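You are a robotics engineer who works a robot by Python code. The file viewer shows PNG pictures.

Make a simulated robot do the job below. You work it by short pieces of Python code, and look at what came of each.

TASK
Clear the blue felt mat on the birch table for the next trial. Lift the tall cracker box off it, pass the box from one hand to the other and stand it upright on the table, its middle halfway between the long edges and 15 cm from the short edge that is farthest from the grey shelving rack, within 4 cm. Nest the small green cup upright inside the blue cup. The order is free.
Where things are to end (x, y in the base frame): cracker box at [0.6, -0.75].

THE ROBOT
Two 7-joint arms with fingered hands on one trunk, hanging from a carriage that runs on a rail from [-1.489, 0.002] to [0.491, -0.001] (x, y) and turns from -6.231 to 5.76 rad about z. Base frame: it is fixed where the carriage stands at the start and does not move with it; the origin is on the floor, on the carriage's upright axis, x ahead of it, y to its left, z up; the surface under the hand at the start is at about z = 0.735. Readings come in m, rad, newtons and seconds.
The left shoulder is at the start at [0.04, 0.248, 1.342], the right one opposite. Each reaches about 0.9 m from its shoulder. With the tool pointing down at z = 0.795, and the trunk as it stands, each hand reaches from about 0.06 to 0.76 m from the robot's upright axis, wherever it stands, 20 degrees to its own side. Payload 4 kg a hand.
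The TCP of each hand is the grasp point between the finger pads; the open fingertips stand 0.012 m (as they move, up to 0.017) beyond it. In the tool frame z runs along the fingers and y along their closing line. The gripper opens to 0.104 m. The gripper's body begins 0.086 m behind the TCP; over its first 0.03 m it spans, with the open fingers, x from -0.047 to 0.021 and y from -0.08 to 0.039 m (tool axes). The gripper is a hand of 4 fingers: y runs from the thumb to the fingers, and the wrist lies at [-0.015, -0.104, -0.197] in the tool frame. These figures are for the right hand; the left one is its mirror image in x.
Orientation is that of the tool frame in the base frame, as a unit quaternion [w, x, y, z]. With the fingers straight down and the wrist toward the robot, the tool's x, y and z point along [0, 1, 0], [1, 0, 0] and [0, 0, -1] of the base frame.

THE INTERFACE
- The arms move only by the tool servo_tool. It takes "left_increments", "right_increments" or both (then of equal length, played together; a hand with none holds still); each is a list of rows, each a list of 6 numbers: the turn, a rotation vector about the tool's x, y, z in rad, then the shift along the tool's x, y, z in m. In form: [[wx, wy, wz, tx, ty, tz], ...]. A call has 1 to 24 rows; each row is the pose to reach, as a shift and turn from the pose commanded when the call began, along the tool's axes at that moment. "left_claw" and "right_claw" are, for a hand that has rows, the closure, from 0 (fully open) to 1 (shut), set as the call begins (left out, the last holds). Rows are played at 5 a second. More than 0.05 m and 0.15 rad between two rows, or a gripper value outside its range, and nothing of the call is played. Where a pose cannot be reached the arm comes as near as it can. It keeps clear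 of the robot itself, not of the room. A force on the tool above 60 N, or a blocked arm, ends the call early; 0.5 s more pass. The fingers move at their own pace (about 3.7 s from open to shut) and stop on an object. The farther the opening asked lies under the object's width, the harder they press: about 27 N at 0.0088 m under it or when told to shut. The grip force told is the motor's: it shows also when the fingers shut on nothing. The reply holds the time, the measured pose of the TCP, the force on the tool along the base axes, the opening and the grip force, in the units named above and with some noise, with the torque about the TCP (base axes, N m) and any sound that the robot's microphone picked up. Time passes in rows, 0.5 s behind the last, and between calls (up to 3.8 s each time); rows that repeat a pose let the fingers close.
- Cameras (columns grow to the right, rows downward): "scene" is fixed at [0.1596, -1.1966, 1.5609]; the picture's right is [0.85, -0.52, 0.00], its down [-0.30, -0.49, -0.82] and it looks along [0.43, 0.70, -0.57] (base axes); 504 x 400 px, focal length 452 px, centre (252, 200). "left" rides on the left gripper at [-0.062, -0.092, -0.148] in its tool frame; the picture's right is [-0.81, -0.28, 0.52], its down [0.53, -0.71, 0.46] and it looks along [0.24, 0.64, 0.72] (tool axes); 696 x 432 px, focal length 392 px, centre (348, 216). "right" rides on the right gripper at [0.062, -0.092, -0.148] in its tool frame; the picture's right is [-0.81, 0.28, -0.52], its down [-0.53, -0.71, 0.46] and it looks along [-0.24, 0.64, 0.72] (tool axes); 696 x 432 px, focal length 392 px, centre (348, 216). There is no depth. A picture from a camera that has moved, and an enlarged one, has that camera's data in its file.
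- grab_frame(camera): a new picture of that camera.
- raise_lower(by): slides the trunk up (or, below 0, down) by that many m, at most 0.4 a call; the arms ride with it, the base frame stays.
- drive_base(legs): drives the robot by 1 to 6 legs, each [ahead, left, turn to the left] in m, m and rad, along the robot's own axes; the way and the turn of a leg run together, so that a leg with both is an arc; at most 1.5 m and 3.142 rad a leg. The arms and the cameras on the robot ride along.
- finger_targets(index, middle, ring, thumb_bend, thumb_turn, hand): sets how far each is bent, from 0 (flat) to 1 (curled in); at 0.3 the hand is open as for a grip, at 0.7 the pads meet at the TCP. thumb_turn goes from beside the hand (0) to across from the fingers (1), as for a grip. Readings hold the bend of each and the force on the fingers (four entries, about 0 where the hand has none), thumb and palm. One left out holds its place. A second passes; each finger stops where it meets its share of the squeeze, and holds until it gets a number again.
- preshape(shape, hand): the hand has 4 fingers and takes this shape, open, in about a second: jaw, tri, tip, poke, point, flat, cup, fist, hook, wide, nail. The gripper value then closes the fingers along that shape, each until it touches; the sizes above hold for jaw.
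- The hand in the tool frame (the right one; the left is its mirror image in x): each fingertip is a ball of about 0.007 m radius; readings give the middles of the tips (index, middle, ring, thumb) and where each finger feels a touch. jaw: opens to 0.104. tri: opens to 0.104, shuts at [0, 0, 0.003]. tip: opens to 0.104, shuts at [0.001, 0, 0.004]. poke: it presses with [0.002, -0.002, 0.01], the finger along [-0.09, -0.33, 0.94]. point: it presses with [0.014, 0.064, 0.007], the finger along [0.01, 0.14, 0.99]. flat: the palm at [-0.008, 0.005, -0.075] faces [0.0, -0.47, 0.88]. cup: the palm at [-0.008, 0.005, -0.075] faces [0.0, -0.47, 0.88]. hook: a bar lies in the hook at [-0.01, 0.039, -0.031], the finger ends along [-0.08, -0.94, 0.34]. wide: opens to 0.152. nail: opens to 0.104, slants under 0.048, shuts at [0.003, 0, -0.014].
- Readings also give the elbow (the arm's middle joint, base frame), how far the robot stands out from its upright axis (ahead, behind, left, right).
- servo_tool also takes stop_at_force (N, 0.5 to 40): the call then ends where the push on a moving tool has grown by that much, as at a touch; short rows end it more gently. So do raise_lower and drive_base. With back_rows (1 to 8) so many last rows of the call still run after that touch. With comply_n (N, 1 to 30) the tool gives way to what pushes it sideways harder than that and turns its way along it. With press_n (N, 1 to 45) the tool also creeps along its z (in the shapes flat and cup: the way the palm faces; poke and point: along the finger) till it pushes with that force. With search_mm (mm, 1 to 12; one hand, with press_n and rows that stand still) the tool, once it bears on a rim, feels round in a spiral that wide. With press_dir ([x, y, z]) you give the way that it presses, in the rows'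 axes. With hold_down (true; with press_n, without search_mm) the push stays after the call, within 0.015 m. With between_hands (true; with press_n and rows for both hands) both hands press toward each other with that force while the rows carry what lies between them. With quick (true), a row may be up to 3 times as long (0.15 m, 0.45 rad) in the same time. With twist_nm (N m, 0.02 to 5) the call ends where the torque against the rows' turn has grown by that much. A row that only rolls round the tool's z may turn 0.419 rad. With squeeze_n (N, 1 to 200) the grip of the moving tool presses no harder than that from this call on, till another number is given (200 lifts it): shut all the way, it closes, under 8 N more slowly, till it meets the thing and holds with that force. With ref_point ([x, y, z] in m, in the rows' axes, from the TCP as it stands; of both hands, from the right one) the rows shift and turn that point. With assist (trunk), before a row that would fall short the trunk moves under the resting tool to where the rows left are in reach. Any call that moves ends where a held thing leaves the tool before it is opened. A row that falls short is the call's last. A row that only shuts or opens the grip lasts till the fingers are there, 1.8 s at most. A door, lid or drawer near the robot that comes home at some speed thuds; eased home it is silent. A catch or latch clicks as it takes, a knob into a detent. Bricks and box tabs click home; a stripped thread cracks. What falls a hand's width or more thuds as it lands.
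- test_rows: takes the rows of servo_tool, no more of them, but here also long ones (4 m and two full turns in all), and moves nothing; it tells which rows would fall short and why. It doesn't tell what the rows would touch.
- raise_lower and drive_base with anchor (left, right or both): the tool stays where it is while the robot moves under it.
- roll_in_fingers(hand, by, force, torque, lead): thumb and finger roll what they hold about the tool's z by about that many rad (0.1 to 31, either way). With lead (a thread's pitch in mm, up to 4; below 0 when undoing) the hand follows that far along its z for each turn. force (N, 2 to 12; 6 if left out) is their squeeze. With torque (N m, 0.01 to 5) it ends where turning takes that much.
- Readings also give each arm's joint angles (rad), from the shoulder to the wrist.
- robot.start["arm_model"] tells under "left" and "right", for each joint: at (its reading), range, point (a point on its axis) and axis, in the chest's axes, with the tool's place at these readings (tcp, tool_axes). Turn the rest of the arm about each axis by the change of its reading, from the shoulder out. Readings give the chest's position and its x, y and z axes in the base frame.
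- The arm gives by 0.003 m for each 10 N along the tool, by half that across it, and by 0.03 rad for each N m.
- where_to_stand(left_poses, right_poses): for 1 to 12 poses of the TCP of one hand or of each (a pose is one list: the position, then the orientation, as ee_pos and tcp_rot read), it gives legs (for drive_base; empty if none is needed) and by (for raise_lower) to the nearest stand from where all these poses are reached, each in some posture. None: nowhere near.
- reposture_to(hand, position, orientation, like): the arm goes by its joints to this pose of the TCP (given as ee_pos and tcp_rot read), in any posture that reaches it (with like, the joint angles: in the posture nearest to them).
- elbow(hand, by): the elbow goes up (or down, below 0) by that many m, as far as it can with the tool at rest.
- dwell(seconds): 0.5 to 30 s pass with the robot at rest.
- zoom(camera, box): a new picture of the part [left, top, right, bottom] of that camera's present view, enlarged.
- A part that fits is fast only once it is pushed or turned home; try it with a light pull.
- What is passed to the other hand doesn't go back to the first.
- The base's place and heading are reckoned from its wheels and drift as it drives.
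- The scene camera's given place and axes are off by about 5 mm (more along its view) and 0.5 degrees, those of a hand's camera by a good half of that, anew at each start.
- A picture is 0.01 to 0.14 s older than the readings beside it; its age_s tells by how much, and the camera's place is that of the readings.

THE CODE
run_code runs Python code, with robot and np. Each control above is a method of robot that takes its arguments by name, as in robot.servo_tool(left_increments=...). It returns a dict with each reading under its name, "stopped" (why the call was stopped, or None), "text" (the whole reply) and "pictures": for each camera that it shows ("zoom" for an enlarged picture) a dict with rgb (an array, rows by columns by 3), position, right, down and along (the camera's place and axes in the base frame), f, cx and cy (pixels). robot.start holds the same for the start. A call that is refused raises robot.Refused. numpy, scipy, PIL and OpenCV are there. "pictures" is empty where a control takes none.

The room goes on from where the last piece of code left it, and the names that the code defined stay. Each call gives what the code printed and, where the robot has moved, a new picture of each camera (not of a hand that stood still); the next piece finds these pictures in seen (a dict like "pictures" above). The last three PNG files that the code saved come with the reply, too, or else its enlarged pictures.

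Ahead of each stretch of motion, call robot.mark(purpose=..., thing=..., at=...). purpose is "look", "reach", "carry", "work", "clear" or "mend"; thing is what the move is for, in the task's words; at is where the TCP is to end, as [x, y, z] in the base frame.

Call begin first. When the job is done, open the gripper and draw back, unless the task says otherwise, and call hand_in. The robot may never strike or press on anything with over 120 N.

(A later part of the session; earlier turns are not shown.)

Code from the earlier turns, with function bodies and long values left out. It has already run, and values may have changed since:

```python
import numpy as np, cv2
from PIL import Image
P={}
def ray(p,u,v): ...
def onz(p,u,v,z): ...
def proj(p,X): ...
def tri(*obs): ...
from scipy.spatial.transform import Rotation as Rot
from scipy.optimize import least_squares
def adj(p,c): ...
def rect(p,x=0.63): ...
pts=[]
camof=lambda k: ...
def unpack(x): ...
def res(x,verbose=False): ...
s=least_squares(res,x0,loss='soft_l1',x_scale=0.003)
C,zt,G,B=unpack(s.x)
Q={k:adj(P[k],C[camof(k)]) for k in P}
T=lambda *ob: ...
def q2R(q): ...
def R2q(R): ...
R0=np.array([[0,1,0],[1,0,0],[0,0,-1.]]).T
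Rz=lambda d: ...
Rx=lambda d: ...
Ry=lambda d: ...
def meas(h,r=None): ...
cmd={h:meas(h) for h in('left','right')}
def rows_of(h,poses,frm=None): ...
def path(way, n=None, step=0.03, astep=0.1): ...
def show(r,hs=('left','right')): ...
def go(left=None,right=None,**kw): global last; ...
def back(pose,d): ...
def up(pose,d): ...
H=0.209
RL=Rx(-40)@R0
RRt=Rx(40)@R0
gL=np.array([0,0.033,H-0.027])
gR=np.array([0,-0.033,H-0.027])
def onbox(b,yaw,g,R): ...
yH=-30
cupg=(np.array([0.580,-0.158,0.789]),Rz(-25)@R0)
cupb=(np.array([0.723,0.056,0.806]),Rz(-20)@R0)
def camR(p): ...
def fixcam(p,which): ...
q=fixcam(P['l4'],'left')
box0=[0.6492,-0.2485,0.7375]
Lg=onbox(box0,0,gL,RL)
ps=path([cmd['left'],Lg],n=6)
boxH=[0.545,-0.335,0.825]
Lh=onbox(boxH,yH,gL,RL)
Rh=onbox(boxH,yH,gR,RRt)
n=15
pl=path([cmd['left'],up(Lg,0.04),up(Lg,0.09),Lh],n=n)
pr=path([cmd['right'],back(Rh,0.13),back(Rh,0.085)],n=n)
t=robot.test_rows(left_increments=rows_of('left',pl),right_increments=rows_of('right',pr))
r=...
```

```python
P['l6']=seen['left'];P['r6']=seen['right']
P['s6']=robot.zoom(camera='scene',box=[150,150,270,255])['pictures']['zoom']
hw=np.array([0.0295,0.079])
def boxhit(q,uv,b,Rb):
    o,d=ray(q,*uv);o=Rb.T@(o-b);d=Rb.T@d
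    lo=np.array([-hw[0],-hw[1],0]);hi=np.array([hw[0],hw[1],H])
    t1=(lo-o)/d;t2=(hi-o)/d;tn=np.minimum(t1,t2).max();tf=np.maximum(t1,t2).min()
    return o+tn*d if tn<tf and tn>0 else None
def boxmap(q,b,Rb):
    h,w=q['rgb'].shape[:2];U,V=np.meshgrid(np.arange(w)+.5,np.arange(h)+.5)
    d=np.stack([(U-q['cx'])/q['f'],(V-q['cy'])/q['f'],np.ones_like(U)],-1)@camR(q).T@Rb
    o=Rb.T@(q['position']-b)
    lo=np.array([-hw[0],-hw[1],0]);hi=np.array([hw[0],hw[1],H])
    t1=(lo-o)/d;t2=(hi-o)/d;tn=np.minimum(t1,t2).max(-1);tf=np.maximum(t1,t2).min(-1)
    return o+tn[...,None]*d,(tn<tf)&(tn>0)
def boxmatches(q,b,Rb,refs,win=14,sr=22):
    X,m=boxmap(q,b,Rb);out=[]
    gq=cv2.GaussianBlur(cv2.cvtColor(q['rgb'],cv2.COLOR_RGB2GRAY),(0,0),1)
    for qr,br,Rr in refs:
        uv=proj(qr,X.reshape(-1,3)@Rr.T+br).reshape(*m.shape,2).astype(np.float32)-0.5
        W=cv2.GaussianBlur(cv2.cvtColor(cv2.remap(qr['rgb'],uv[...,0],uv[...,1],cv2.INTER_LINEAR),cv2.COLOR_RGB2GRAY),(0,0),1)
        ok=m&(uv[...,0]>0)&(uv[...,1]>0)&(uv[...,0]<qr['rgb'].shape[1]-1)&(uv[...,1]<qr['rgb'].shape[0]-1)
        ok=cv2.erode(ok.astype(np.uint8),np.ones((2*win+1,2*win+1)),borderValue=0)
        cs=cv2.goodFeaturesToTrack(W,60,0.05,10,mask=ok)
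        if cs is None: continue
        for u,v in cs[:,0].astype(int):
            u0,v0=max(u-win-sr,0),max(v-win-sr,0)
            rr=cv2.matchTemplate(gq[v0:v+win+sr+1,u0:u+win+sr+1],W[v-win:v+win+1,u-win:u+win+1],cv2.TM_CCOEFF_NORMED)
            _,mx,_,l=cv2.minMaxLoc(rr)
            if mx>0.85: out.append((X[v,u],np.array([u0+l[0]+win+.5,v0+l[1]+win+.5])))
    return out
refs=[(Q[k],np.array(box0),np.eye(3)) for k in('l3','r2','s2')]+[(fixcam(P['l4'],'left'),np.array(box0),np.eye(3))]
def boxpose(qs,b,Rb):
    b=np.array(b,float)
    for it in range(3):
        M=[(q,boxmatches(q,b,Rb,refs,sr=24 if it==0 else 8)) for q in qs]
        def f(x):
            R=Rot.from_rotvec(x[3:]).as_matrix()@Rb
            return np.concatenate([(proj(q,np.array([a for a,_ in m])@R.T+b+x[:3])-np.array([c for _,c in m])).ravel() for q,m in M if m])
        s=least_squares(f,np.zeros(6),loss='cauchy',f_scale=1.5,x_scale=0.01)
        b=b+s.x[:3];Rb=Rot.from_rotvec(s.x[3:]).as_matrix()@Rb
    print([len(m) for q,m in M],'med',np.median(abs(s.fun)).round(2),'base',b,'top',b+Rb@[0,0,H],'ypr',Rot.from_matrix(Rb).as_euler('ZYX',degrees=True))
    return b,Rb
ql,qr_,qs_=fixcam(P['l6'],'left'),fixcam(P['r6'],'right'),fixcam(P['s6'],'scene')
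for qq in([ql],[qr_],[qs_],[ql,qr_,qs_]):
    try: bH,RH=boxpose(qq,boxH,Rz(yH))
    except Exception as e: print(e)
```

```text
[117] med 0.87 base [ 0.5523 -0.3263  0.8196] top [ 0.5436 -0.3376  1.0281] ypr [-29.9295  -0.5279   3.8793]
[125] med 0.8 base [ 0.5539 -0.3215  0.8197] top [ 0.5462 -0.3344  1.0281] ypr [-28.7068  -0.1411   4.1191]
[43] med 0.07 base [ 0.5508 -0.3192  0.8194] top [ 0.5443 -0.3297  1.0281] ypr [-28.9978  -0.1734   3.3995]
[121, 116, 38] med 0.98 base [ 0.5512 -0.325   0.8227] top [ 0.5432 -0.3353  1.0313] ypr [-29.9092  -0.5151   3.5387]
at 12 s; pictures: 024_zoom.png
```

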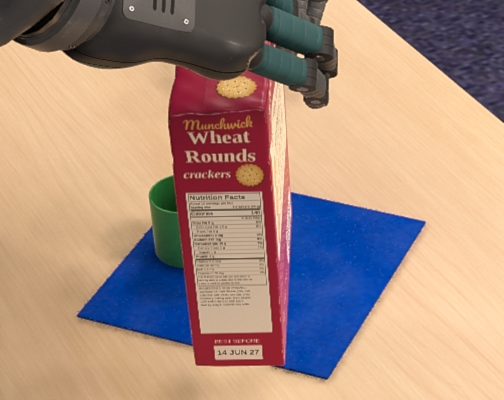

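```python
RH=Rz(-29.7)@Ry(-0.3)@Rx(3.9); topH=np.array([0.5442,-0.3365,1.0285]); bH=topH-RH@[0,0,H]
gR=np.array([0,-0.027,H-0.027])
Rh=(bH+RH@gR,RH@Rx(36)@R0)
robot.mark(purpose='reach',thing='cracker box',at=[float(a) for a in Rh[0]])
pr=path([cmd['right'],Rh],n=7)
t=robot.test_rows(right_increments=rows_of('right',pr)); print(t['text'])
if 'fall short' not in t['text']:
    r=go(right=pr); print(r['left_ft_force'])
    if not r['stopped'] and max(r['right_finger forces'])<1.0:
        r=go(right=[Rh]*3,right_claw=1.0,squeeze_n=24); show(r,['left'])
```

```text
every row is in reach
right fingertips at the last pose, as now bent (base frame): [[0.586, -0.381, 1.001], [0.581, -0.392, 0.989], [0.573, -0.406, 0.981], [0.482, -0.327, 0.997]]
t 13.7 stopped None chest [-0.001, -0.0003, 1.3408]
right {'ee_pos': [0.5324, -0.3574, 0.9979], 'tcp_rot': [-0.17, 0.815, 0.469, 0.296], 'ft_force': [-0.4, 0.4, 0.4], 'moment': [0.0, -0.01, -0.01], 'gripper_width': 0.1038, 'grasp_force': 0.1, 'shape': 'jaw', 'bend': [0.3, 0.3, 0.3, 0.3, 0.97], 'finger forces': [0.0, 0.0, 0.0, 0.0, 0.0, 0.0], 'fingertips': [[0.006, 0.0577, 0.0033], [-0.0108, 0.0584, 0.0038], [-0.0283, 0.0593, 0.0001], [0.0004, -0.0587, 0.0018]], 'joint angles': [0.34, 1.424, -0.834, 1.963, 0.466, -0.414, 1.901], 'elbow': [0.0843, -0.5676, 1.2846]}
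  err [ 0.0005  0.001  -0.0018] [ 0.0024  0.004  -0.0083]
{"right joints allow a turn about the tool's z of": [2.443, -6.283]}
[0.3, 0.5, -4.1]
t 16.3 stopped None chest [-0.001, -0.0003, 1.3408]
right {'ee_pos': [0.5322, -0.3573, 0.998], 'tcp_rot': [-0.171, 0.814, 0.471, 0.295], 'ft_force': [-0.9, 0.0, -0.7], 'mean force': [-0.04, -0.04, 0.09], 'moment': [-0.02, -0.01, 0.09], 'gripper_width': 0.0502, 'grasp_force': 24.1, 'shape': 'jaw', 'bend': [0.51, 0.51, 0.51, 0.51, 1.0], 'finger forces': [12.2, 7.1, 3.3, 0.0, 23.1, 0.0], 'fingertips': [[0.0066, 0.032, 0.0034], [-0.0109, 0.0322, 0.0047], [-0.0277, 0.0326, 0.0004], [0.0, -0.0363, 0.003]], 'touch': [[0.0065, 0.0291, 0.0042], [-0.0107, 0.0286, 0.0035], [-0.0284, 0.0274, 0.0001], [0.0004, -0.031, 0.003]], 'joint angles': [0.34, 1.426, -0.834, 1.963, 0.466, -0.412, 1.899], 'elbow': [0.0843, -0.5676, 1.2846]}
  err [ 0.0003  0.0011 -0.0017] [ 0.0022  0.0053 -0.0031]
{"right joints allow a turn about the tool's z of": [2.443, -6.283]}
t 16.3 stopped None chest [-0.001, -0.0003, 1.3408]
left {'ee_pos': [0.5624, -0.3054, 1.0071], 'tcp_rot': [0.17, 0.814, 0.469, -0.297], 'ft_force': [0.3, -0.1, -4.4], 'mean force': [0.1, -0.03, -4.13], 'moment': [0.1, -0.05, -0.08], 'gripper_width': 0.0482, 'grasp_force': 22.1, 'shape': 'jaw', 'bend': [0.5, 0.5, 0.5, 0.55, 1.0], 'finger forces': [11.8, 6.3, 3.3, 0.1, 21.2, 0.1], 'fingertips': [[-0.0054, 0.0331, 0.0042], [0.0107, 0.0331, 0.0042], [0.0275, 0.0335, 0.0001], [-0.0008, -0.035, 0.0026]], 'touch': [[-0.0062, 0.0285, 0.0041], [0.0107, 0.0285, 0.0047], [0.0269, 0.0285, 0.0003], [0.0005, -0.0298, 0.0029]], 'joint angles': [1.162, -0.274, -1.47, 0.661, 1.599, -0.541, 0.396], 'elbow': [0.3211, 0.1301, 1.2217]}
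  err [0.0009 0.001  0.0001] [ 0.0005  0.0018 -0.0024]
{"right joints allow a turn about the tool's z of": [2.443, -6.283]}
at 16 s; pictures: scene, right
```

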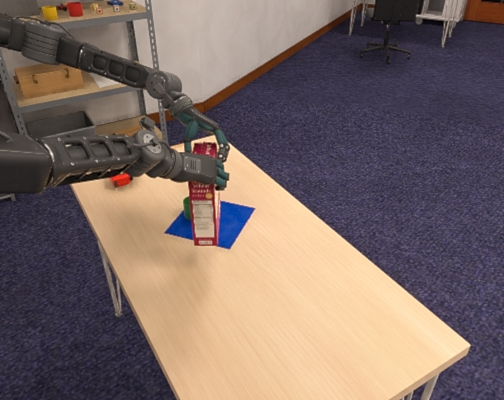

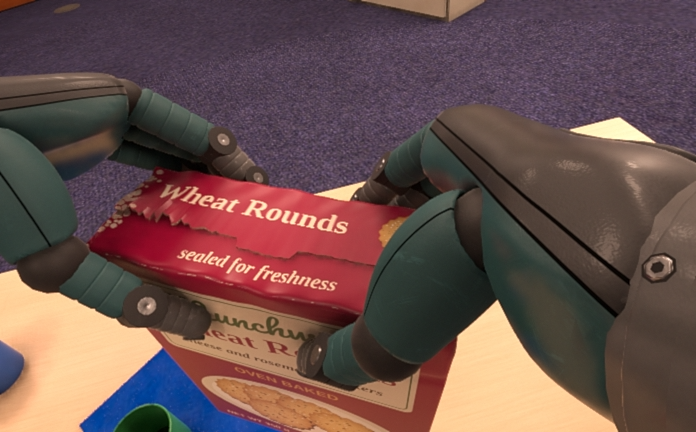

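```python
Lw=(np.array([0.58,-0.158,1.04]),Rz(-25)@R0)
robot.mark(purpose='clear',thing='cracker box',at=[float(a) for a in Lw[0]])
pl=[cmd['left']]*4+path([cmd['left'],back(cmd['left'],0.045),back(cmd['left'],0.10),Lw],n=12)
t=robot.test_rows(left_increments=rows_of('left',pl)); print(t['text'])
if 'fall short' not in t['text']:
    r=go(left=pl,left_claw=0.0); show(r,['right'])
    P['r7']=robot.grab_frame(camera='right')['pictures']['right']
    Image.fromarray(P['r7']['rgb']).save('r7.png')
    b1,R1=boxpose([fixcam(P['r7'],'right')],bH,RH)
```

```text
every row is in reach
left fingertips at the last pose, as now bent (base frame): [[0.609, -0.176, 1.036], [0.616, -0.161, 1.036], [0.624, -0.146, 1.04], [0.55, -0.142, 1.037]]
t 21.0 stopped None chest [-0.001, -0.0002, 1.3409]
left {'ee_pos': [0.58, -0.1552, 1.0404], 'tcp_rot': [0.0, 0.844, 0.537, 0.001], 'ft_force': [-0.4, 0.1, 0.1], 'moment': [0.0, 0.02, -0.01], 'gripper_width': 0.1015, 'grasp_force': 0.0, 'shape': 'jaw', 'bend': [0.31, 0.3, 0.3, 0.29, 0.97], 'finger forces': [0.0, 0.0, 0.1, 0.1, 0.1, 0.0], 'fingertips': [[-0.0061, 0.0582, 0.0027], [0.0108, 0.0589, 0.0033], [0.0268, 0.0596, 0.0004], [-0.0006, -0.0596, 0.0009]], 'joint angles': [1.555, -0.003, -1.845, 1.279, 1.04, -0.93, 1.11], 'elbow': [0.3632, 0.2169, 1.3325]}
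  err [0.     0.0028 0.0004] [ 0.0011 -0.0017 -0.0012]
{"left joints allow a turn about the tool's z of": [1.396, -1.047]}
t 21.0 stopped None chest [-0.001, -0.0002, 1.3409]
right {'ee_pos': [0.533, -0.3571, 0.998], 'tcp_rot': [-0.168, 0.815, 0.47, 0.293], 'ft_force': [0.7, 0.3, 1.0], 'moment': [-0.05, 0.07, 0.02], 'gripper_width': 0.048, 'grasp_force': 23.7, 'shape': 'jaw', 'bend': [0.51, 0.51, 0.51, 0.51, 1.0], 'finger forces': [12.3, 7.5, 4.3, 0.1, 24.2, 0.0], 'fingertips': [[0.0066, 0.032, 0.0034], [-0.0129, 0.0326, 0.0038], [-0.0277, 0.0326, 0.0004], [0.0, -0.0363, 0.003]], 'touch': [[0.0066, 0.0279, 0.0042], [-0.011, 0.0278, 0.0034], [-0.0285, 0.027, 0.0], [-0.0003, -0.0315, 0.0028]], 'joint angles': [0.342, 1.422, -0.834, 1.962, 0.464, -0.417, 1.897], 'elbow': [0.0844, -0.5677, 1.2795]}
  err [ 0.0011  0.0013 -0.0017] [-0.0043  0.0067 -0.0068]
{"left joints allow a turn about the tool's z of": [1.396, -1.047]}
[161] med 0.8 base [ 0.5487 -0.3308  0.8182] top [ 0.5473 -0.3329  1.0271] ypr [-29.5578  -0.0572   0.689 ]
at 21 s; pictures: scene, left, r7.png
```

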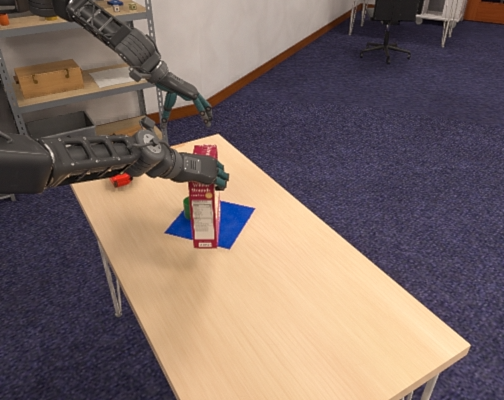

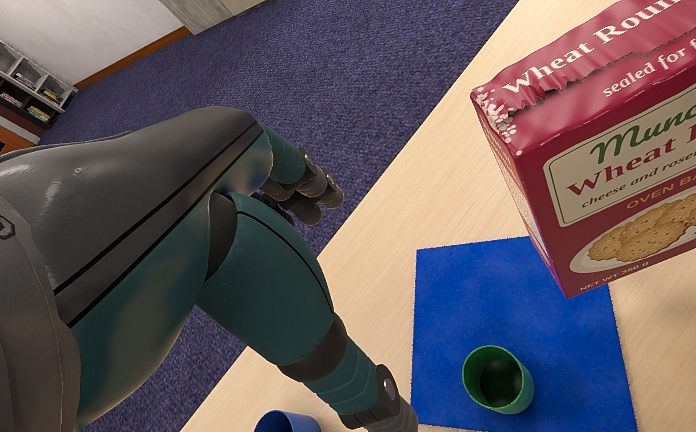

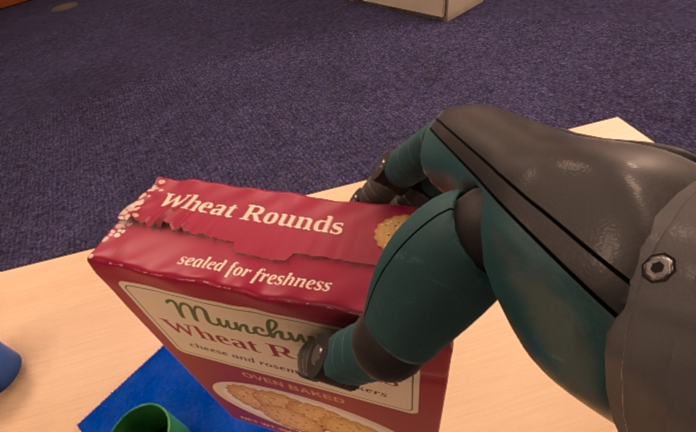

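```python
P['l7']=seen['left']
P['l8']=robot.zoom(camera='left',box=[440,335,560,425])['pictures']['zoom']
P['l9']=robot.zoom(camera='left',box=[230,360,346,432])['pictures']['zoom']
boxpose([fixcam(P['l7'],'left')],b1,R1)
b1,R1=boxpose([fixcam(P['l7'],'left'),fixcam(P['r7'],'right')],b1,R1)
pm,Rm=meas('right')
g_in=R1.T@(pm-b1); R_in=R1.T@Rm; print(g_in)
yP=-70
Rp=onbox([0.6,-0.75,0.735],yP,g_in,R_in)
robot.mark(purpose='carry',thing='cracker box',at=[float(a) for a in Rp[0]])
pr=path([cmd['right'],up(Rp,0.085),up(Rp,0.018)],step=0.04)
print(len(pr))
t=robot.test_rows(right_increments=rows_of('right',pr+[up(Rp,-0.005)])); print(t['text'])
if 'fall short' not in t['text']:
    r=go(right=pr)
```

```text
[190] med 0.92 base [ 0.5451 -0.3321  0.8182] top [ 0.5451 -0.3342  1.0272] ypr [-30.93     0.283    0.4984]
[192, 160] med 1.01 base [ 0.5453 -0.3315  0.8196] top [ 0.5456 -0.3333  1.0286] ypr [-29.9571   0.3209   0.3664]
[ 0.0012 -0.0272  0.1785]
20
every row is in reach
right fingertips at the last pose, as now bent (base frame): [[0.592, -0.788, 0.908], [0.579, -0.792, 0.897], [0.564, -0.797, 0.89], [0.564, -0.725, 0.905]]
t 26.2 stopped None chest [-0.0003, 0.0012, 1.3416]
right {'ee_pos': [0.5751, -0.7597, 0.9312], 'tcp_rot': [-0.055, 0.928, 0.164, 0.329], 'ft_force': [0.0, -0.6, 0.0], 'moment': [-0.08, 0.13, -0.02], 'gripper_width': 0.0479, 'grasp_force': 23.9, 'shape': 'jaw', 'bend': [0.51, 0.51, 0.51, 0.54, 1.0], 'finger forces': [12.9, 7.0, 4.1, 0.0, 23.9, 0.1], 'fingertips': [[0.0066, 0.032, 0.0034], [-0.0115, 0.0319, 0.004], [-0.0267, 0.0316, 0.0006], [0.0, -0.0363, 0.003]], 'touch': [[0.0066, 0.0277, 0.0045], [-0.0113, 0.028, 0.0036], [-0.0277, 0.0266, 0.0001], [-0.0009, -0.0321, 0.0029]], 'joint angles': [0.616, 1.154, -0.955, 0.784, 1.342, -0.227, 1.141],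 'elbow': [0.1421, -0.5355, 1.2264]}
  err [ 0.0002  0.0007 -0.0003] [0.0004 0.0029 0.001 ]
{"right joints allow a turn about the tool's z of": [0.873, 0.0]}
at 26 s; pictures: scene, right, 033_zoom.png, 034_zoom.png
```

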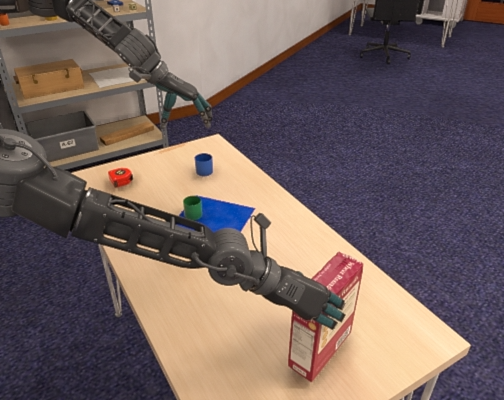

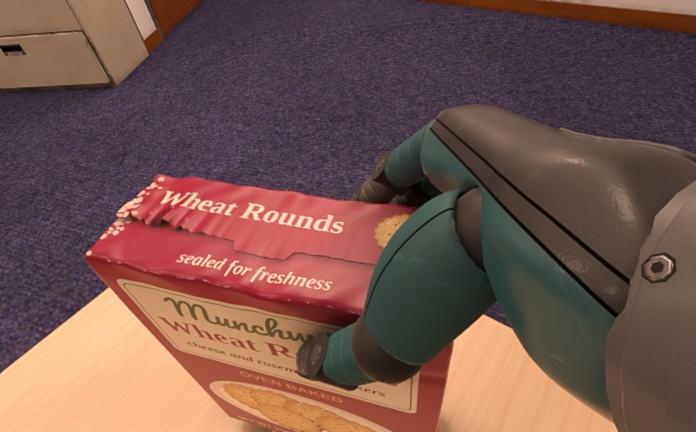

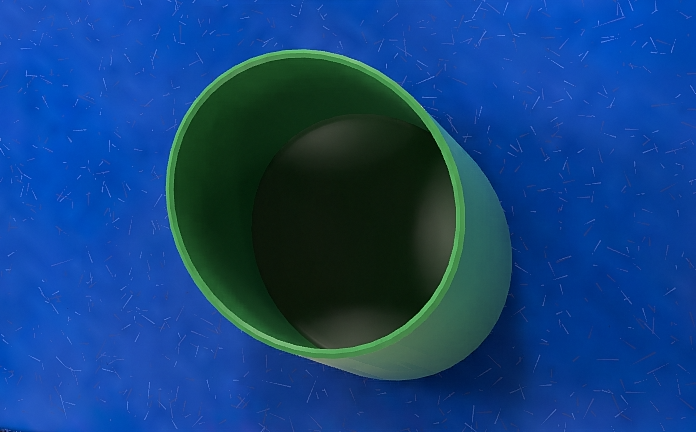

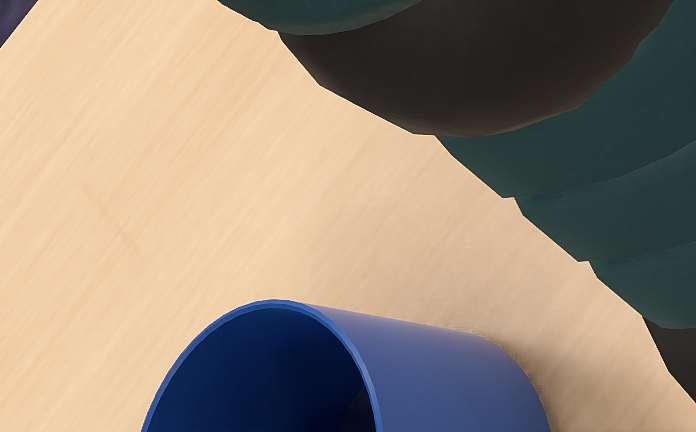

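```python
b2,R2=boxpose([fixcam(seen['right'],'right')],[0.6,-0.75,0.753],Rz(yP))
robot.mark(purpose='carry',thing='cracker box',at=[float(a) for a in Rp[0]])
pr=[up(Rp,d) for d in(0.014,0.010,0.006,0.004,0.002,0.0,-0.002,-0.004,-0.005)]
r=go(right=pr,stop_at_force=4)
print(r['text'][:300])
b2,R2=boxpose([fixcam(r['pictures']['right'],'right')],[0.6,-0.75,0.735],Rz(yP))
```

```text
[163] med 0.85 base [ 0.6029 -0.7501  0.7523] top [ 0.6003 -0.751   0.9612] ypr [-69.5598   0.005    0.7513]
t 28.6 stopped stopped in row 9 (right hand): the force on the tool changed by as much as was asked; the commanded pose now lies on the row's line, as far along as the tool got chest [-0.0001, 0.001, 1.3416]
right {'ee_pos': [0.5743, -0.7612, 0.9131], 'tcp_rot': [-0.056, 0.928, 0.164, 0.329], 'ft_force': [-0.3, 1.0, 0.2], 'moment': [-0.07, 0.08, 0.05], 'gripper_width': 0.0479, 'grasp_force': 24.7, 'shape': 'jaw', 'bend': [0.51, 0.51, 0.51, 0.55, 0.99], 'finger forces': [12.9, 6.6, 4.0, 0.0, 24.2, 0.0], 'fingertips': [[0.0074, 0.0321, 0.0044], [-0.0115, 0.0319, 0.004], [-0.0267, 0.0316, 0.0006], [0.0005, -0.0363, 0.0028]], 'touch': [[0.0071, 0.0275, 0.0041], [-0.0113, 0.0285, 0.0036], [-0.0267, 0.0271, 0.0003], [0.0014, -0.0316, 0.0038]], 'joint angles': [0.611, 1.087, -0.918, 0.684, 1.494, -0.211, 0.93], 'elbow': [0.1548, -0.5273, 1.2112]}
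  err [0. 0. 0.] [0. 0. 0.]
{"right joints allow a turn about the tool's z of": [0.873, 0.0], 'stopped in row 9 (right hand)': "the force on the tool changed by as much as was asked; the commanded pose now lies on the row's line, as far along as the tool got"}
time: 28.6
left_ee_pos: [0.5804, -0.1564, 1.0407]
left_tcp_rot: [0.0, 0.844, 0.537, 0.001]
left_ft_force: [0.1, -0.6, -0.5]
left_moment: [0.01, 0.02, -0.02]
left_gripper_width: 0.1015
left_grasp_force: 0.0
left_shape: jaw
left_bend: [0.31, 0.3, 0.3, 0.29, 0.97]
left_finger forces: [0.0, 0.0, 0.0, 0.
Traceback (most recent call last):
  File "code17", line 7, in <module>
    b2,R2=boxpose([fixcam(r['pictures']['right'],'right')],[0.6,-0.75,0.735],Rz(yP))
                          ~~~~~~~~~~~~~^^^^^^^^^
KeyError: 'right'
at 29 s; pictures: scene, right
```

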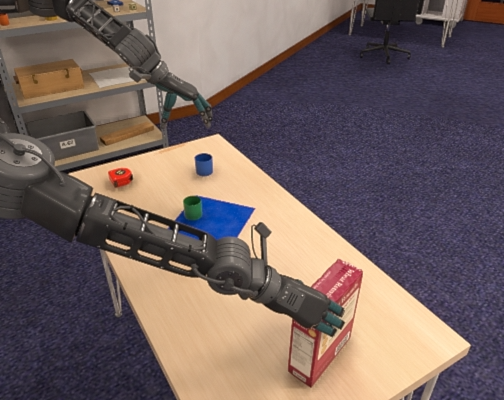

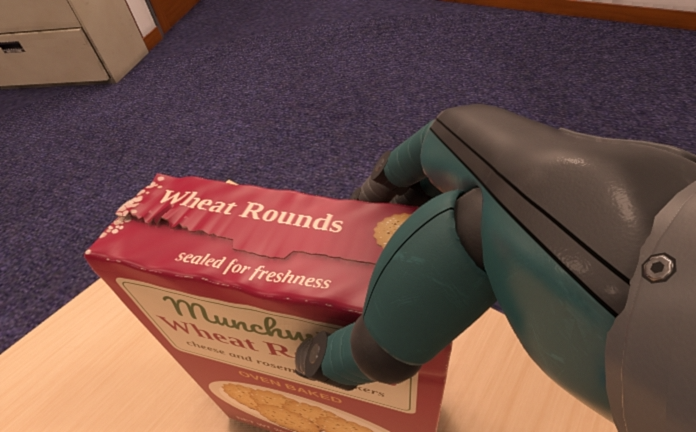

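```python
b2,R2=boxpose([fixcam(seen['right'],'right')],[0.6,-0.75,0.735],Rz(yP))
c=cmd['right']
Rw=(np.array([0.40,-0.76,1.06]),c[1])
robot.mark(purpose='clear',thing='cracker box',at=[float(a) for a in Rw[0]])
c1=up(c,-0.001)
pr=[c1]*5+path([c1,back(c1,0.05),back(c1,0.12),Rw],n=11)
t=robot.test_rows(right_increments=rows_of('right',pr)); print(t['text'])
if 'fall short' not in t['text'] and b2[2]<0.739:
    r=go(right=pr,right_claw=0.0)
```

```text
[164] med 0.93 base [ 0.604  -0.7507  0.7327] top [ 0.602  -0.7525  0.9417] ypr [-69.591    0.2706   0.6825]
every row is in reach
right fingertips at the last pose, as now bent (base frame): [[0.418, -0.785, 1.059], [0.404, -0.79, 1.047], [0.39, -0.795, 1.04], [0.39, -0.723, 1.055]]
t 34.0 stopped None chest [-0.0001, 0.001, 1.3416]
right {'ee_pos': [0.4, -0.7586, 1.0582], 'tcp_rot': [-0.054, 0.928, 0.163, 0.33], 'ft_force': [-0.4, -0.3, -0.5], 'moment': [-0.02, 0.02, -0.01], 'gripper_width': 0.0964, 'grasp_force': 0.1, 'shape': 'jaw', 'bend': [0.31, 0.3, 0.3, 0.35, 0.97], 'finger forces': [0.0, 0.1, 0.0, 0.0, 0.0, 0.1], 'fingertips': [[0.0071, 0.0574, 0.0039], [-0.0111, 0.0595, 0.0034], [-0.0271, 0.0592, 0.0013], [-0.0004, -0.0602, 0.0007]], 'joint angles': [0.819, 1.918, -1.491, 1.592, 0.641, -0.108, 2.21], 'elbow': [-0.0179, -0.5608, 1.3975]}
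  err [ 0.      0.0014 -0.0018] [-0.0027 -0.0024 -0.0033]
{"right joints allow a turn about the tool's z of": [0.349, -1.92]}
at 34 s; pictures: scene, right
```

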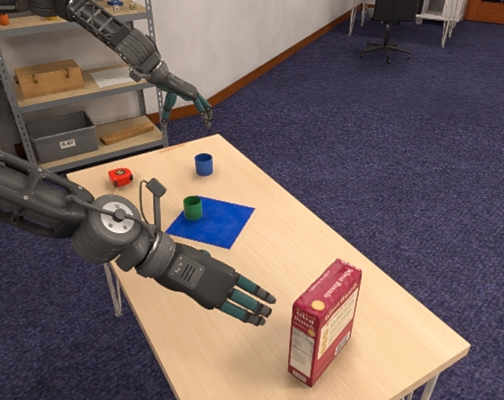

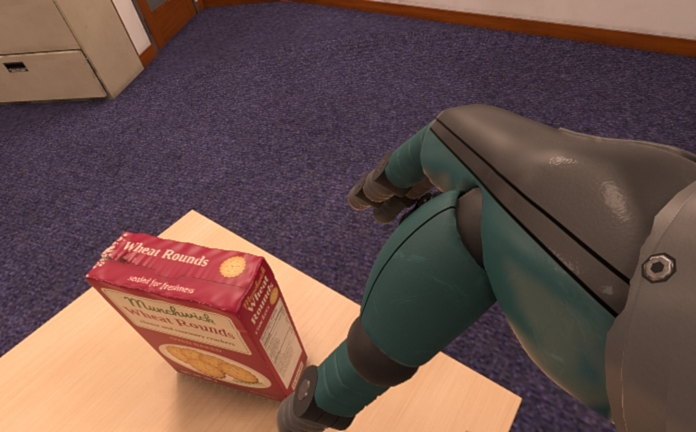

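```python
P['r8']=seen['right']; q=fixcam(P['r8'],'right')
b3,R3=boxpose([q],[0.602,-0.751,0.735],Rz(yP))
print('table corners',onz(q,192,210,0.735),onz(q,521,398,0.735))
P['s7']=robot.zoom(camera='scene',box=[162,132,246,199])['pictures']['zoom']
P['s8']=robot.zoom(camera='scene',box=[160,185,260,252])['pictures']['zoom']
```

```text
[104] med 0.9 base [ 0.5973 -0.752   0.7337] top [ 0.5992 -0.7511  0.9427] ypr [-70.6166  -0.0724  -0.5584]
table corners [ 0.8951 -0.9026  0.735 ] [ 0.2997 -0.9028  0.735 ]
at 37 s; pictures: 043_zoom.png, 044_zoom.png
```

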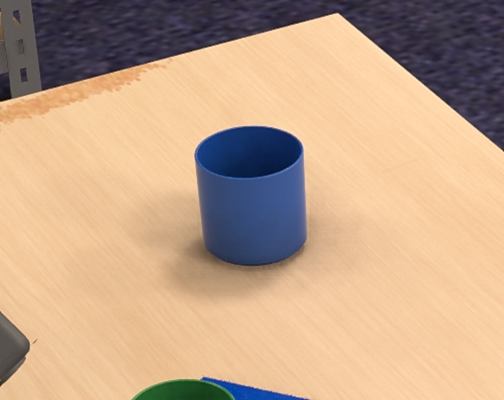

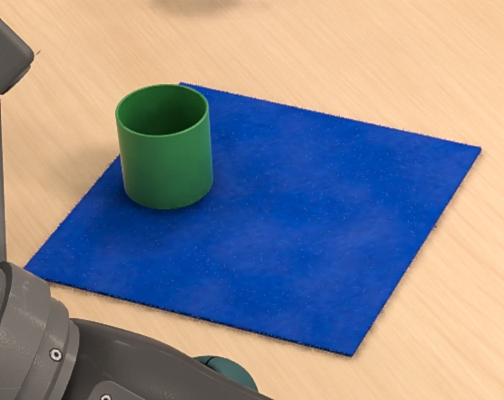

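```python
from scipy.spatial import ConvexHull
def contour(mask,seed,n=60):
    mask=cv2.morphologyEx(mask.astype(np.uint8),cv2.MORPH_OPEN,np.ones((2,2)),anchor=(-1,-1)) if False else mask.astype(np.uint8)
    cs,_=cv2.findContours(mask,cv2.RETR_EXTERNAL,cv2.CHAIN_APPROX_NONE)
    cs=[c for c in cs if cv2.pointPolygonTest(cv2.convexHull(c),tuple(map(float,seed)),False)>0]
    c=max(cs,key=cv2.contourArea);hull=cv2.convexHull(c);c=c[:,0]
    h,w=mask.shape
    c=np.array([p for p in c if 1<p[0]<w-2 and 1<p[1]<h-2 and cv2.pointPolygonTest(hull,tuple(map(float,p)),True)<1.5])
    return c[np.linspace(0,len(c)-1,n).astype(int)]+0.5
def gmask(p):
    a=cv2.GaussianBlur(p['rgb'],(0,0),0.8).astype(int);return (a[...,1]>a[...,2]+2)&(a[...,1]>a[...,0]+2)
def bmask(p):
    a=cv2.GaussianBlur(p['rgb'],(0,0),0.8).astype(int);return (a[...,2]>a[...,0])&(a[...,2]>a[...,1])
th=np.linspace(0,2*np.pi,90,endpoint=False)
def cuppts(c,rb,rt,h,R=np.eye(3)):
    u=np.stack([np.cos(th),np.sin(th),0*th],-1)
    return np.vstack([u*rb,u*rt+[0,0,h]])@R.T+c
def sil(q,cp,X):
    uv=proj(q,X);E=ConvexHull(uv).equations
    return ((cp@E[:,:2].T+E[:,2]).max(1)+0.5)/q['f']*((X.mean(0)-q['position'])@q['along'])
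GC={k:contour(gmask(P[k]),sd) for k,sd in{'l1':(350,230),'r1':(340,220),'s8':(165,150),'l8':(330,220)}.items()}
BC={k:contour(bmask(P[k]),sd) for k,sd in{'l2':(340,220),'s7':(250,200),'l9':(330,390)}.items()}
W={'s':'scene','l':'left','r':'right'}
def fixc(k,C):
    which=W[k[0]];i=camof(k);M=camR(P[k])@camR(P[which]).T
    return adj(P[k],np.r_[M@C[i,:3],M@C[i,3:]])
matpts=[[('l1',28,305),('r1',157,24),('s3',214,61)],[('left',643,304),('r2',34,413),('s3',26,286)],[('r2',385,414),('s3',418,384)]]
tabpts=[[('r8',192,210),('scene',469,346),('l4',677,181),('l5',683,159),('l6',410,105),('r7',617,117)]]
def res2(x):
    C,zt,G,B=unpack(x)
    Q={k:fixc(k,C) for k in P}
    r=list(C[0,:3]/0.005)+list(C[0,3:]/0.007)+list(C[1:,:3].ravel()/0.003)+list(C[1:,3:].ravel()/0.004)
    r.append((zt-0.735)/0.0015)
    for ob in pts+matpts+tabpts:
        X,_=tri(*[(Q[k],u,v) for k,u,v in ob])
        for k,u,v in ob:
            dist=np.linalg.norm(X-Q[k]['position'])
            r+=list((proj(Q[k],X)[0]-[u,v])/Q[k]['f']*dist/(0.003 if ob in tabpts else 0.001))
        if ob in matpts: r.append((X[2]-zt-0.002)/0.0007)
        if ob in tabpts: r.append((X[2]-zt)/0.002)
    for k in GC: r+=list(sil(Q[k],GC[k],cuppts([G[0],G[1],zt+0.002],G[4],G[2],G[3]))/0.0015)
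    for k in BC: r+=list(sil(Q[k],BC[k],cuppts([B[0],B[1],zt],B[4],B[2],B[3]))/0.0015)
    return np.array(r)
s2=least_squares(res2,s.x,loss='soft_l1',x_scale=0.003,max_nfev=40)
C2,zt2,G2,B2=unpack(s2.x);print(C2,zt2,G2,B2,np.sqrt(np.mean(s2.fun**2)))
print('sd',np.sqrt(np.diag(np.linalg.inv(s2.jac.T@s2.jac)))[18:])
for k in GC: print(k,np.std(sil(fixc(k,C2),GC[k],cuppts([G2[0],G2[1],zt2+0.002],G2[4],G2[2],G2[3]))))
for k in BC: print(k,np.std(sil(fixc(k,C2),BC[k],cuppts([B2[0],B2[1],zt2],B2[4],B2[2],B2[3]))))
pose7=lambda p:[float(a) for a in np.r_[p[0],R2q(p[1])]]
print(robot.where_to_stand(left_poses=[pose7(cupg),pose7(cupb),pose7(up(cupb,0.08))])['text'])
```

```text
[[ 0.0014  0.0005  0.0069 -0.0008  0.0017  0.007 ]
 [ 0.0007  0.0016 -0.0022  0.0011  0.     -0.0029]
 [-0.0016 -0.0009 -0.0002 -0.005  -0.0019 -0.0005]] 0.7352534028337374 [ 0.58   -0.1577  0.0276  0.0556  0.0253] [0.7239 0.0573 0.0313 0.0587 0.0299] 0.3366366788949243
sd [0.0014 0.0017 0.0013 0.0002 0.0007 0.0003 0.0025 0.0021 0.0003 0.0006
 0.0003]
l1 0.00026613075819387314
r1 0.00030536254943614593
s8 0.0005392186672819598
l8 0.0008979933067243008
l2 0.00016287978083762166
s7 0.0002308281336616583
l9 7.740042440690239e-05
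legs: [[0.15, -0.0002, 0.0]]
by: -0.1
at 39 s; pictures: scene
```

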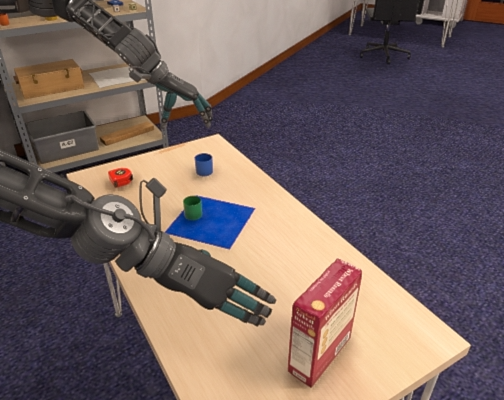

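```python
C=C2
robot.mark(purpose='reach',thing='small green cup',at=[0.579,-0.160,0.790])
r=robot.preshape(shape='tri',hand='left'); print(r['left_fingertips'],r['left_gripper_width'])
r=robot.raise_lower(by=-0.14); last=r
cmd={h:meas(h) for h in cmd}; show(r)
```

```text
[[-0.009, 0.059, 0.0031], [0.0084, 0.0592, 0.0045], [0.0244, -0.0068, -0.0512], [-0.0006, -0.0596, 0.0009]] 0.1015
t 43.4 stopped None chest [-0.0001, 0.0, 1.2052]
left {'ee_pos': [0.581, -0.1558, 0.901], 'tcp_rot': [-0.001, 0.843, 0.538, 0.001], 'ft_force': [-0.2, -0.1, -0.5], 'moment': [-0.05, 0.05, 0.01], 'gripper_width': 0.1015, 'grasp_force': 0.0, 'shape': 'tri', 'bend': [0.31, 0.3, 0.95, 0.3, 0.97], 'finger forces': [0.1, 0.1, 0.1, 0.0, 0.0, 0.0], 'fingertips': [[-0.009, 0.059, 0.0031], [0.0084, 0.0592, 0.0045], [0.0248, -0.0071, -0.0554], [0.0002, -0.06, 0.0025]], 'joint angles': [1.55, -0.003, -1.843, 1.278, 1.033, -0.93, 1.112], 'elbow': [0.3656, 0.2166, 1.191]}
  err [0. 0. 0.] [0. 0. 0.]
right {'ee_pos': [0.4003, -0.7595, 0.9186], 'tcp_rot': [-0.054, 0.928, 0.163, 0.331], 'ft_force': [-0.9, 0.3, -0.5], 'moment': [0.0, 0.0, -0.01], 'gripper_width': 0.0964, 'grasp_force': 0.0, 'shape': 'jaw', 'bend': [0.31, 0.3, 0.3, 0.35, 0.97], 'finger forces': [0.1, 0.0, 0.0, 0.0, 0.0, 0.0], 'fingertips': [[0.0071, 0.0574, 0.0039], [-0.0111, 0.0595, 0.0034], [-0.0271, 0.0592, 0.0013], [-0.0004, -0.0602, 0.0007]], 'joint angles': [0.806, 1.916, -1.487, 1.592, 0.574, -0.105, 2.279], 'elbow': [-0.0168, -0.5646, 1.2656]}
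  err [0. 0. 0.] [0. 0. 0.]
{}
at 44 s; pictures: scene, right, left
```

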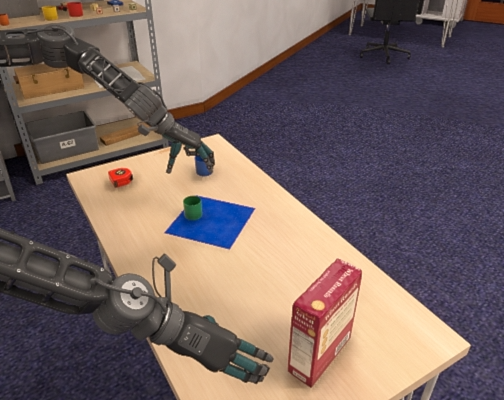

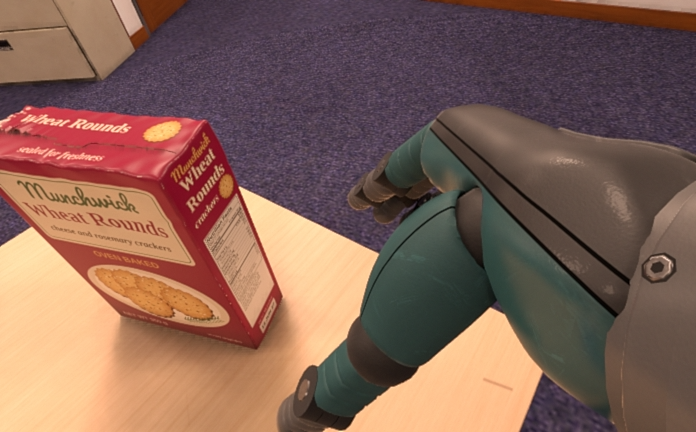

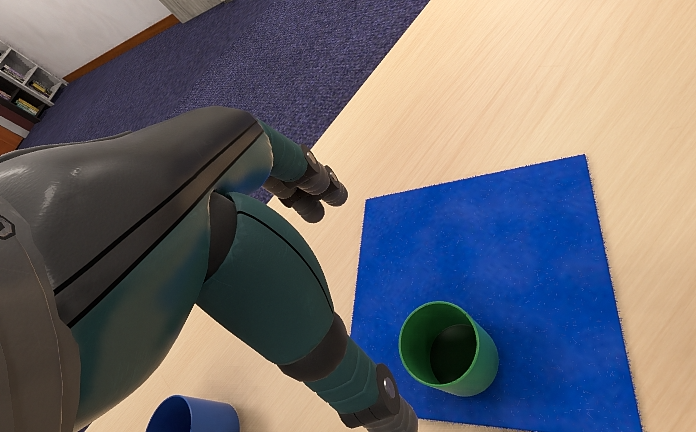

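```python
P['l10']=robot.zoom(camera='left',box=[380,290,520,405])['pictures']['zoom']
P['l11']=robot.zoom(camera='left',box=[130,355,254,432])['pictures']['zoom']
def gmask(p):
    a=cv2.GaussianBlur(p['rgb'],(0,0),0.8).astype(int);return (a[...,1]>0.8*a[...,2])&(a[...,1]>a[...,0]+4)
GC['l10']=contour(gmask(P['l10']),(340,220)); GC['l8']=contour(gmask(P['l8']),(340,220))
BC['l11']=contour(bmask(P['l11']),(340,380))
s3=least_squares(res2,s2.x,loss='soft_l1',x_scale=0.003,max_nfev=40)
C3,zt3,G3,B3=unpack(s3.x);print(C3,zt3,G3,B3,np.sqrt(np.mean(s3.fun**2)))
for k in GC: print(k,np.std(sil(fixc(k,C3),GC[k],cuppts([G3[0],G3[1],zt3+0.002],G3[4],G3[2],G3[3]))))
for k in BC: print(k,np.std(sil(fixc(k,C3),BC[k],cuppts([B3[0],B3[1],zt3],B3[4],B3[2],B3[3]))))
print('rim z',zt3+0.002+G3[3],zt3+B3[3])
cupg=(np.array([G3[0],G3[1],0.790]),Rz(-25)@R0); cupb=(np.array([B3[0],B3[1],0.803]),Rz(-20)@R0)
print(robot.test_rows(left_increments=rows_of('left',[cupg,up(cupg,0.08),up(cupb,0.07),cupb]))['text'])
```

```text
[[ 0.0014 -0.0026  0.0102 -0.0006  0.0039  0.0057]
 [ 0.0033  0.0045 -0.0002 -0.001   0.0047 -0.0058]
 [-0.0023 -0.0005  0.0017 -0.0055 -0.0019 -0.001 ]] 0.7346366426394707 [ 0.5813 -0.1567  0.0278  0.0555  0.026 ] [0.7259 0.0585 0.0316 0.0585 0.0301] 0.32810812293585123
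l1 0.0003464313191085518
r1 0.00021869097522967358
s8 0.0005055318138037992
l8 0.00025259719472568736
l10 0.00046234108657499767
l2 0.0003484776811872596
s7 0.0002811208591237849
l9 0.00029723873130763675
l11 6.747352958165705e-05
rim z 0.7921432655958031 0.7931531502495114
every row is in reach
left fingertips at the last pose, as now bent (base frame): [[0.779, 0.029, 0.8], [0.785, 0.046, 0.799], [0.728, 0.084, 0.858], [0.67, 0.078, 0.801]]
at 48 s; pictures: scene, 050_zoom.png, 051_zoom.png
```

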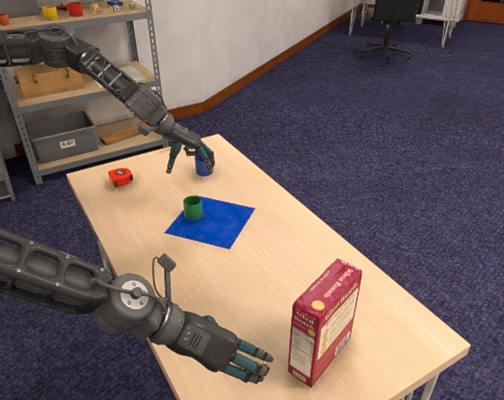

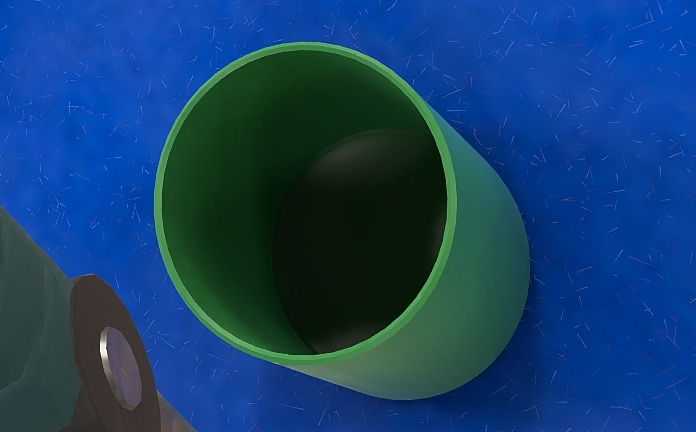

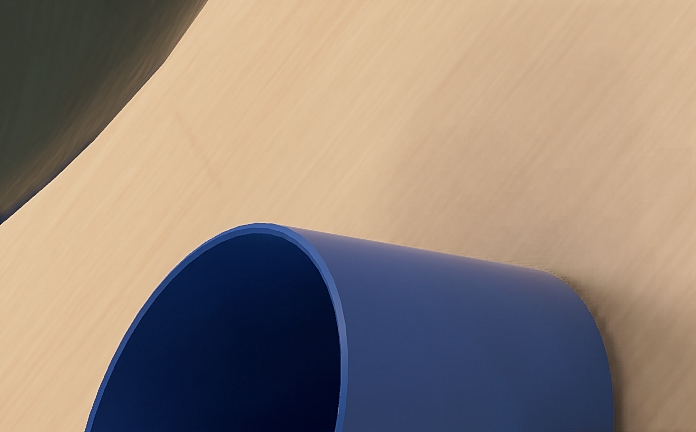

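```python
C=(C2+C3)/2
cupg=(np.array([0.5812,-0.1573,0.7895]),Rz(-25)@R0)
robot.mark(purpose='reach',thing='small green cup',at=[float(a) for a in cupg[0]])
r=go(left=path([cmd['left'],cupg],n=8),left_claw=0.25,squeeze_n=6)
P['l12']=robot.zoom(camera='left',box=[290,190,500,400])['pictures']['zoom']
P['s9']=robot.zoom(camera='scene',box=[150,170,234,237])['pictures']['zoom']
```

```text
t 51.0 stopped None chest [-0.0, -0.0007, 1.2037]
left {'ee_pos': [0.5819, -0.1577, 0.7886], 'tcp_rot': [0.001, 0.844, 0.537, 0.001], 'ft_force': [-0.9, -0.4, 0.5], 'moment': [-0.01, 0.02, 0.01], 'gripper_width': 0.0785, 'grasp_force': 0.1, 'shape': 'tri', 'bend': [0.4, 0.4, 0.95, 0.4, 0.99], 'finger forces': [0.1, 0.1, 0.0, 0.0, 0.1, 0.1], 'fingertips': [[-0.0078, 0.0447, 0.0041], [0.0092, 0.0462, 0.0037], [0.0248, -0.0071, -0.0554], [0.0, -0.0476, 0.0028]], 'joint angles': [1.183, -0.044, -1.66, 1.084, 0.705, -0.906, 0.997], 'elbow': [0.3389, 0.2026, 1.0754]}
  err [ 0.0007 -0.0004 -0.0009] [-0.0006 -0.0028 -0.0012]
{"left joints allow a turn about the tool's z of": [1.222, -0.873]}
at 52 s; pictures: scene, left, 055_zoom.png, 056_zoom.png
```

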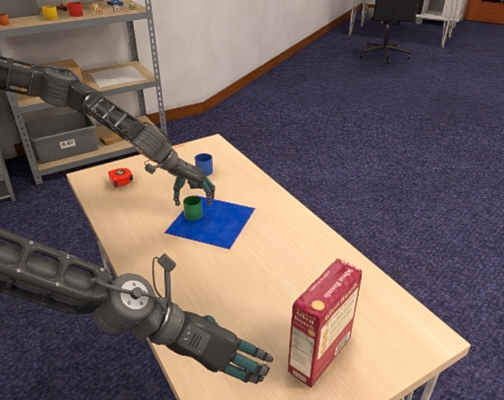

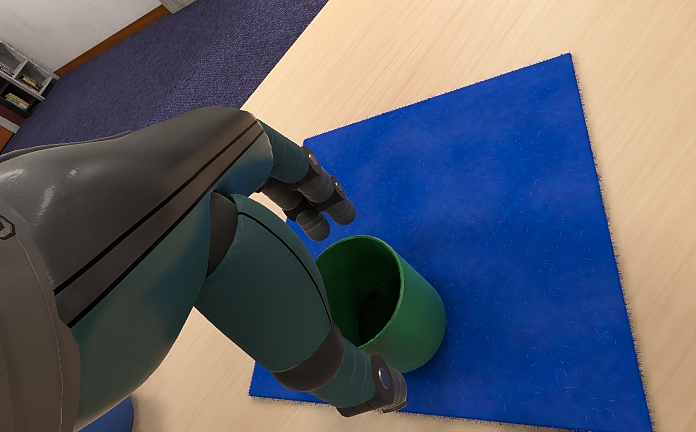

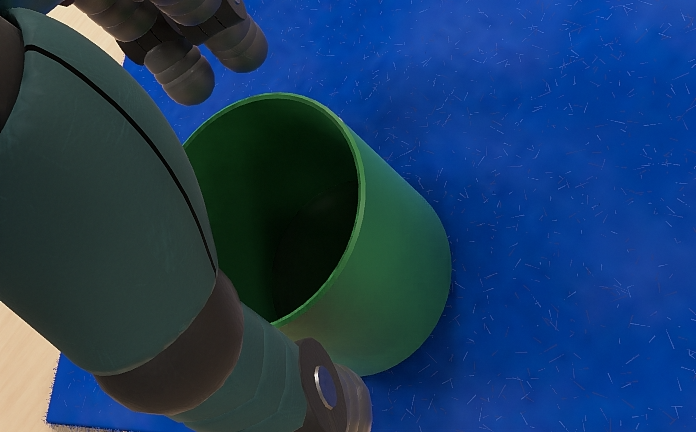

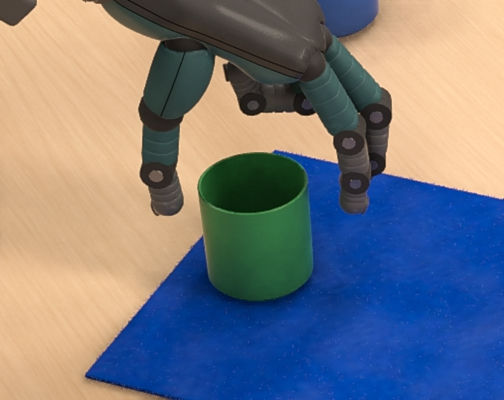

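```python
pm,Rm=meas('left');tips=np.array(last['left_fingertips'])@Rm.T+pm
for Cx,Gx,zx in((C2,G2,zt2),(C3,G3,zt3)):
    print(proj(fixc('l12',Cx),tips[[0,1,3]]).round(0).tolist(),proj(fixc('s9',Cx),tips[[0,1,3]]).round(0).tolist())
rim12=np.array([(187,140),(215,114),(245,98),(280,93),(315,101),(343,123),(361,160),(366,195),(358,240),(338,277),(310,305),(285,321)])
for Cx in(C2,C3):
    q=fixc('l12',Cx)
    f=lambda x:[np.linalg.norm(onz(q,*uv,x[2])[:2]-x[:2])-0.0277 for uv in rim12]
    x=least_squares(f,[0.58,-0.157,0.792]).x;print(x,Rm.T@(x-pm),np.std(f(x)))
```

```text
[[240.0, 51.0], [187.0, 80.0], [335.0, 416.0]] [[347.0, 199.0], [349.0, 179.0], [161.0, 200.0]]
[[251.0, 54.0], [197.0, 84.0], [353.0, 422.0]] [[345.0, 199.0], [347.0, 179.0], [160.0, 201.0]]
[ 0.581  -0.1567  0.7907] [ 0.0006 -0.0013 -0.0021] 0.0002105193840505098
[ 0.5842 -0.1555  0.7916] [ 0.0029  0.0012 -0.003 ] 0.00019088592240163756
at 52 s; pictures: none, as the robot has not moved
```

```python
C=C2
cupg=up(cupg,-0.001)
r=go(left=[cupg]*3,left_claw=1.0,squeeze_n=6)
P['l13']=robot.zoom(camera='left',box=[290,190,500,400])['pictures']['zoom']
P['s10']=robot.zoom(camera='scene',box=[150,170,234,237])['pictures']['zoom']
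```

```text
t 56.8 stopped None chest [-0.0, -0.0007, 1.2036]
left {'ee_pos': [0.5821, -0.1577, 0.7884], 'tcp_rot': [0.001, 0.844, 0.537, 0.001], 'ft_force': [0.0, 0.7, 0.4], 'mean force': [-0.23, 0.29, -0.13], 'moment': [-0.02, -0.02, -0.01], 'gripper_width': 0.0475, 'grasp_force': 5.9, 'shape': 'tri', 'bend': [0.53, 0.53, 0.99, 0.51, 1.0], 'finger forces': [3.9, 2.1, 0.0, 0.1, 6.1, 0.1], 'fingertips': [[-0.0088, 0.0291, 0.0039], [0.009, 0.0282, 0.0036], [0.0238, -0.0066, -0.0606], [-0.0006, -0.0346, 0.0021]], 'touch': [[-0.0084, 0.0248, 0.0046], [0.0081, 0.0234, 0.0037], None, [-0.0009, -0.0291, 0.0019]], 'joint angles': [1.162, -0.044, -1.63, 1.082, 0.682, -0.916, 0.977], 'elbow': [0.3353, 0.2028, 1.072]}
  err [ 0.0009 -0.0004 -0.0001] [-0.0006 -0.0028 -0.0012]
{"left joints allow a turn about the tool's z of": [1.222, -0.873]}
at 58 s; pictures: scene, left, 059_zoom.png, 060_zoom.png
```

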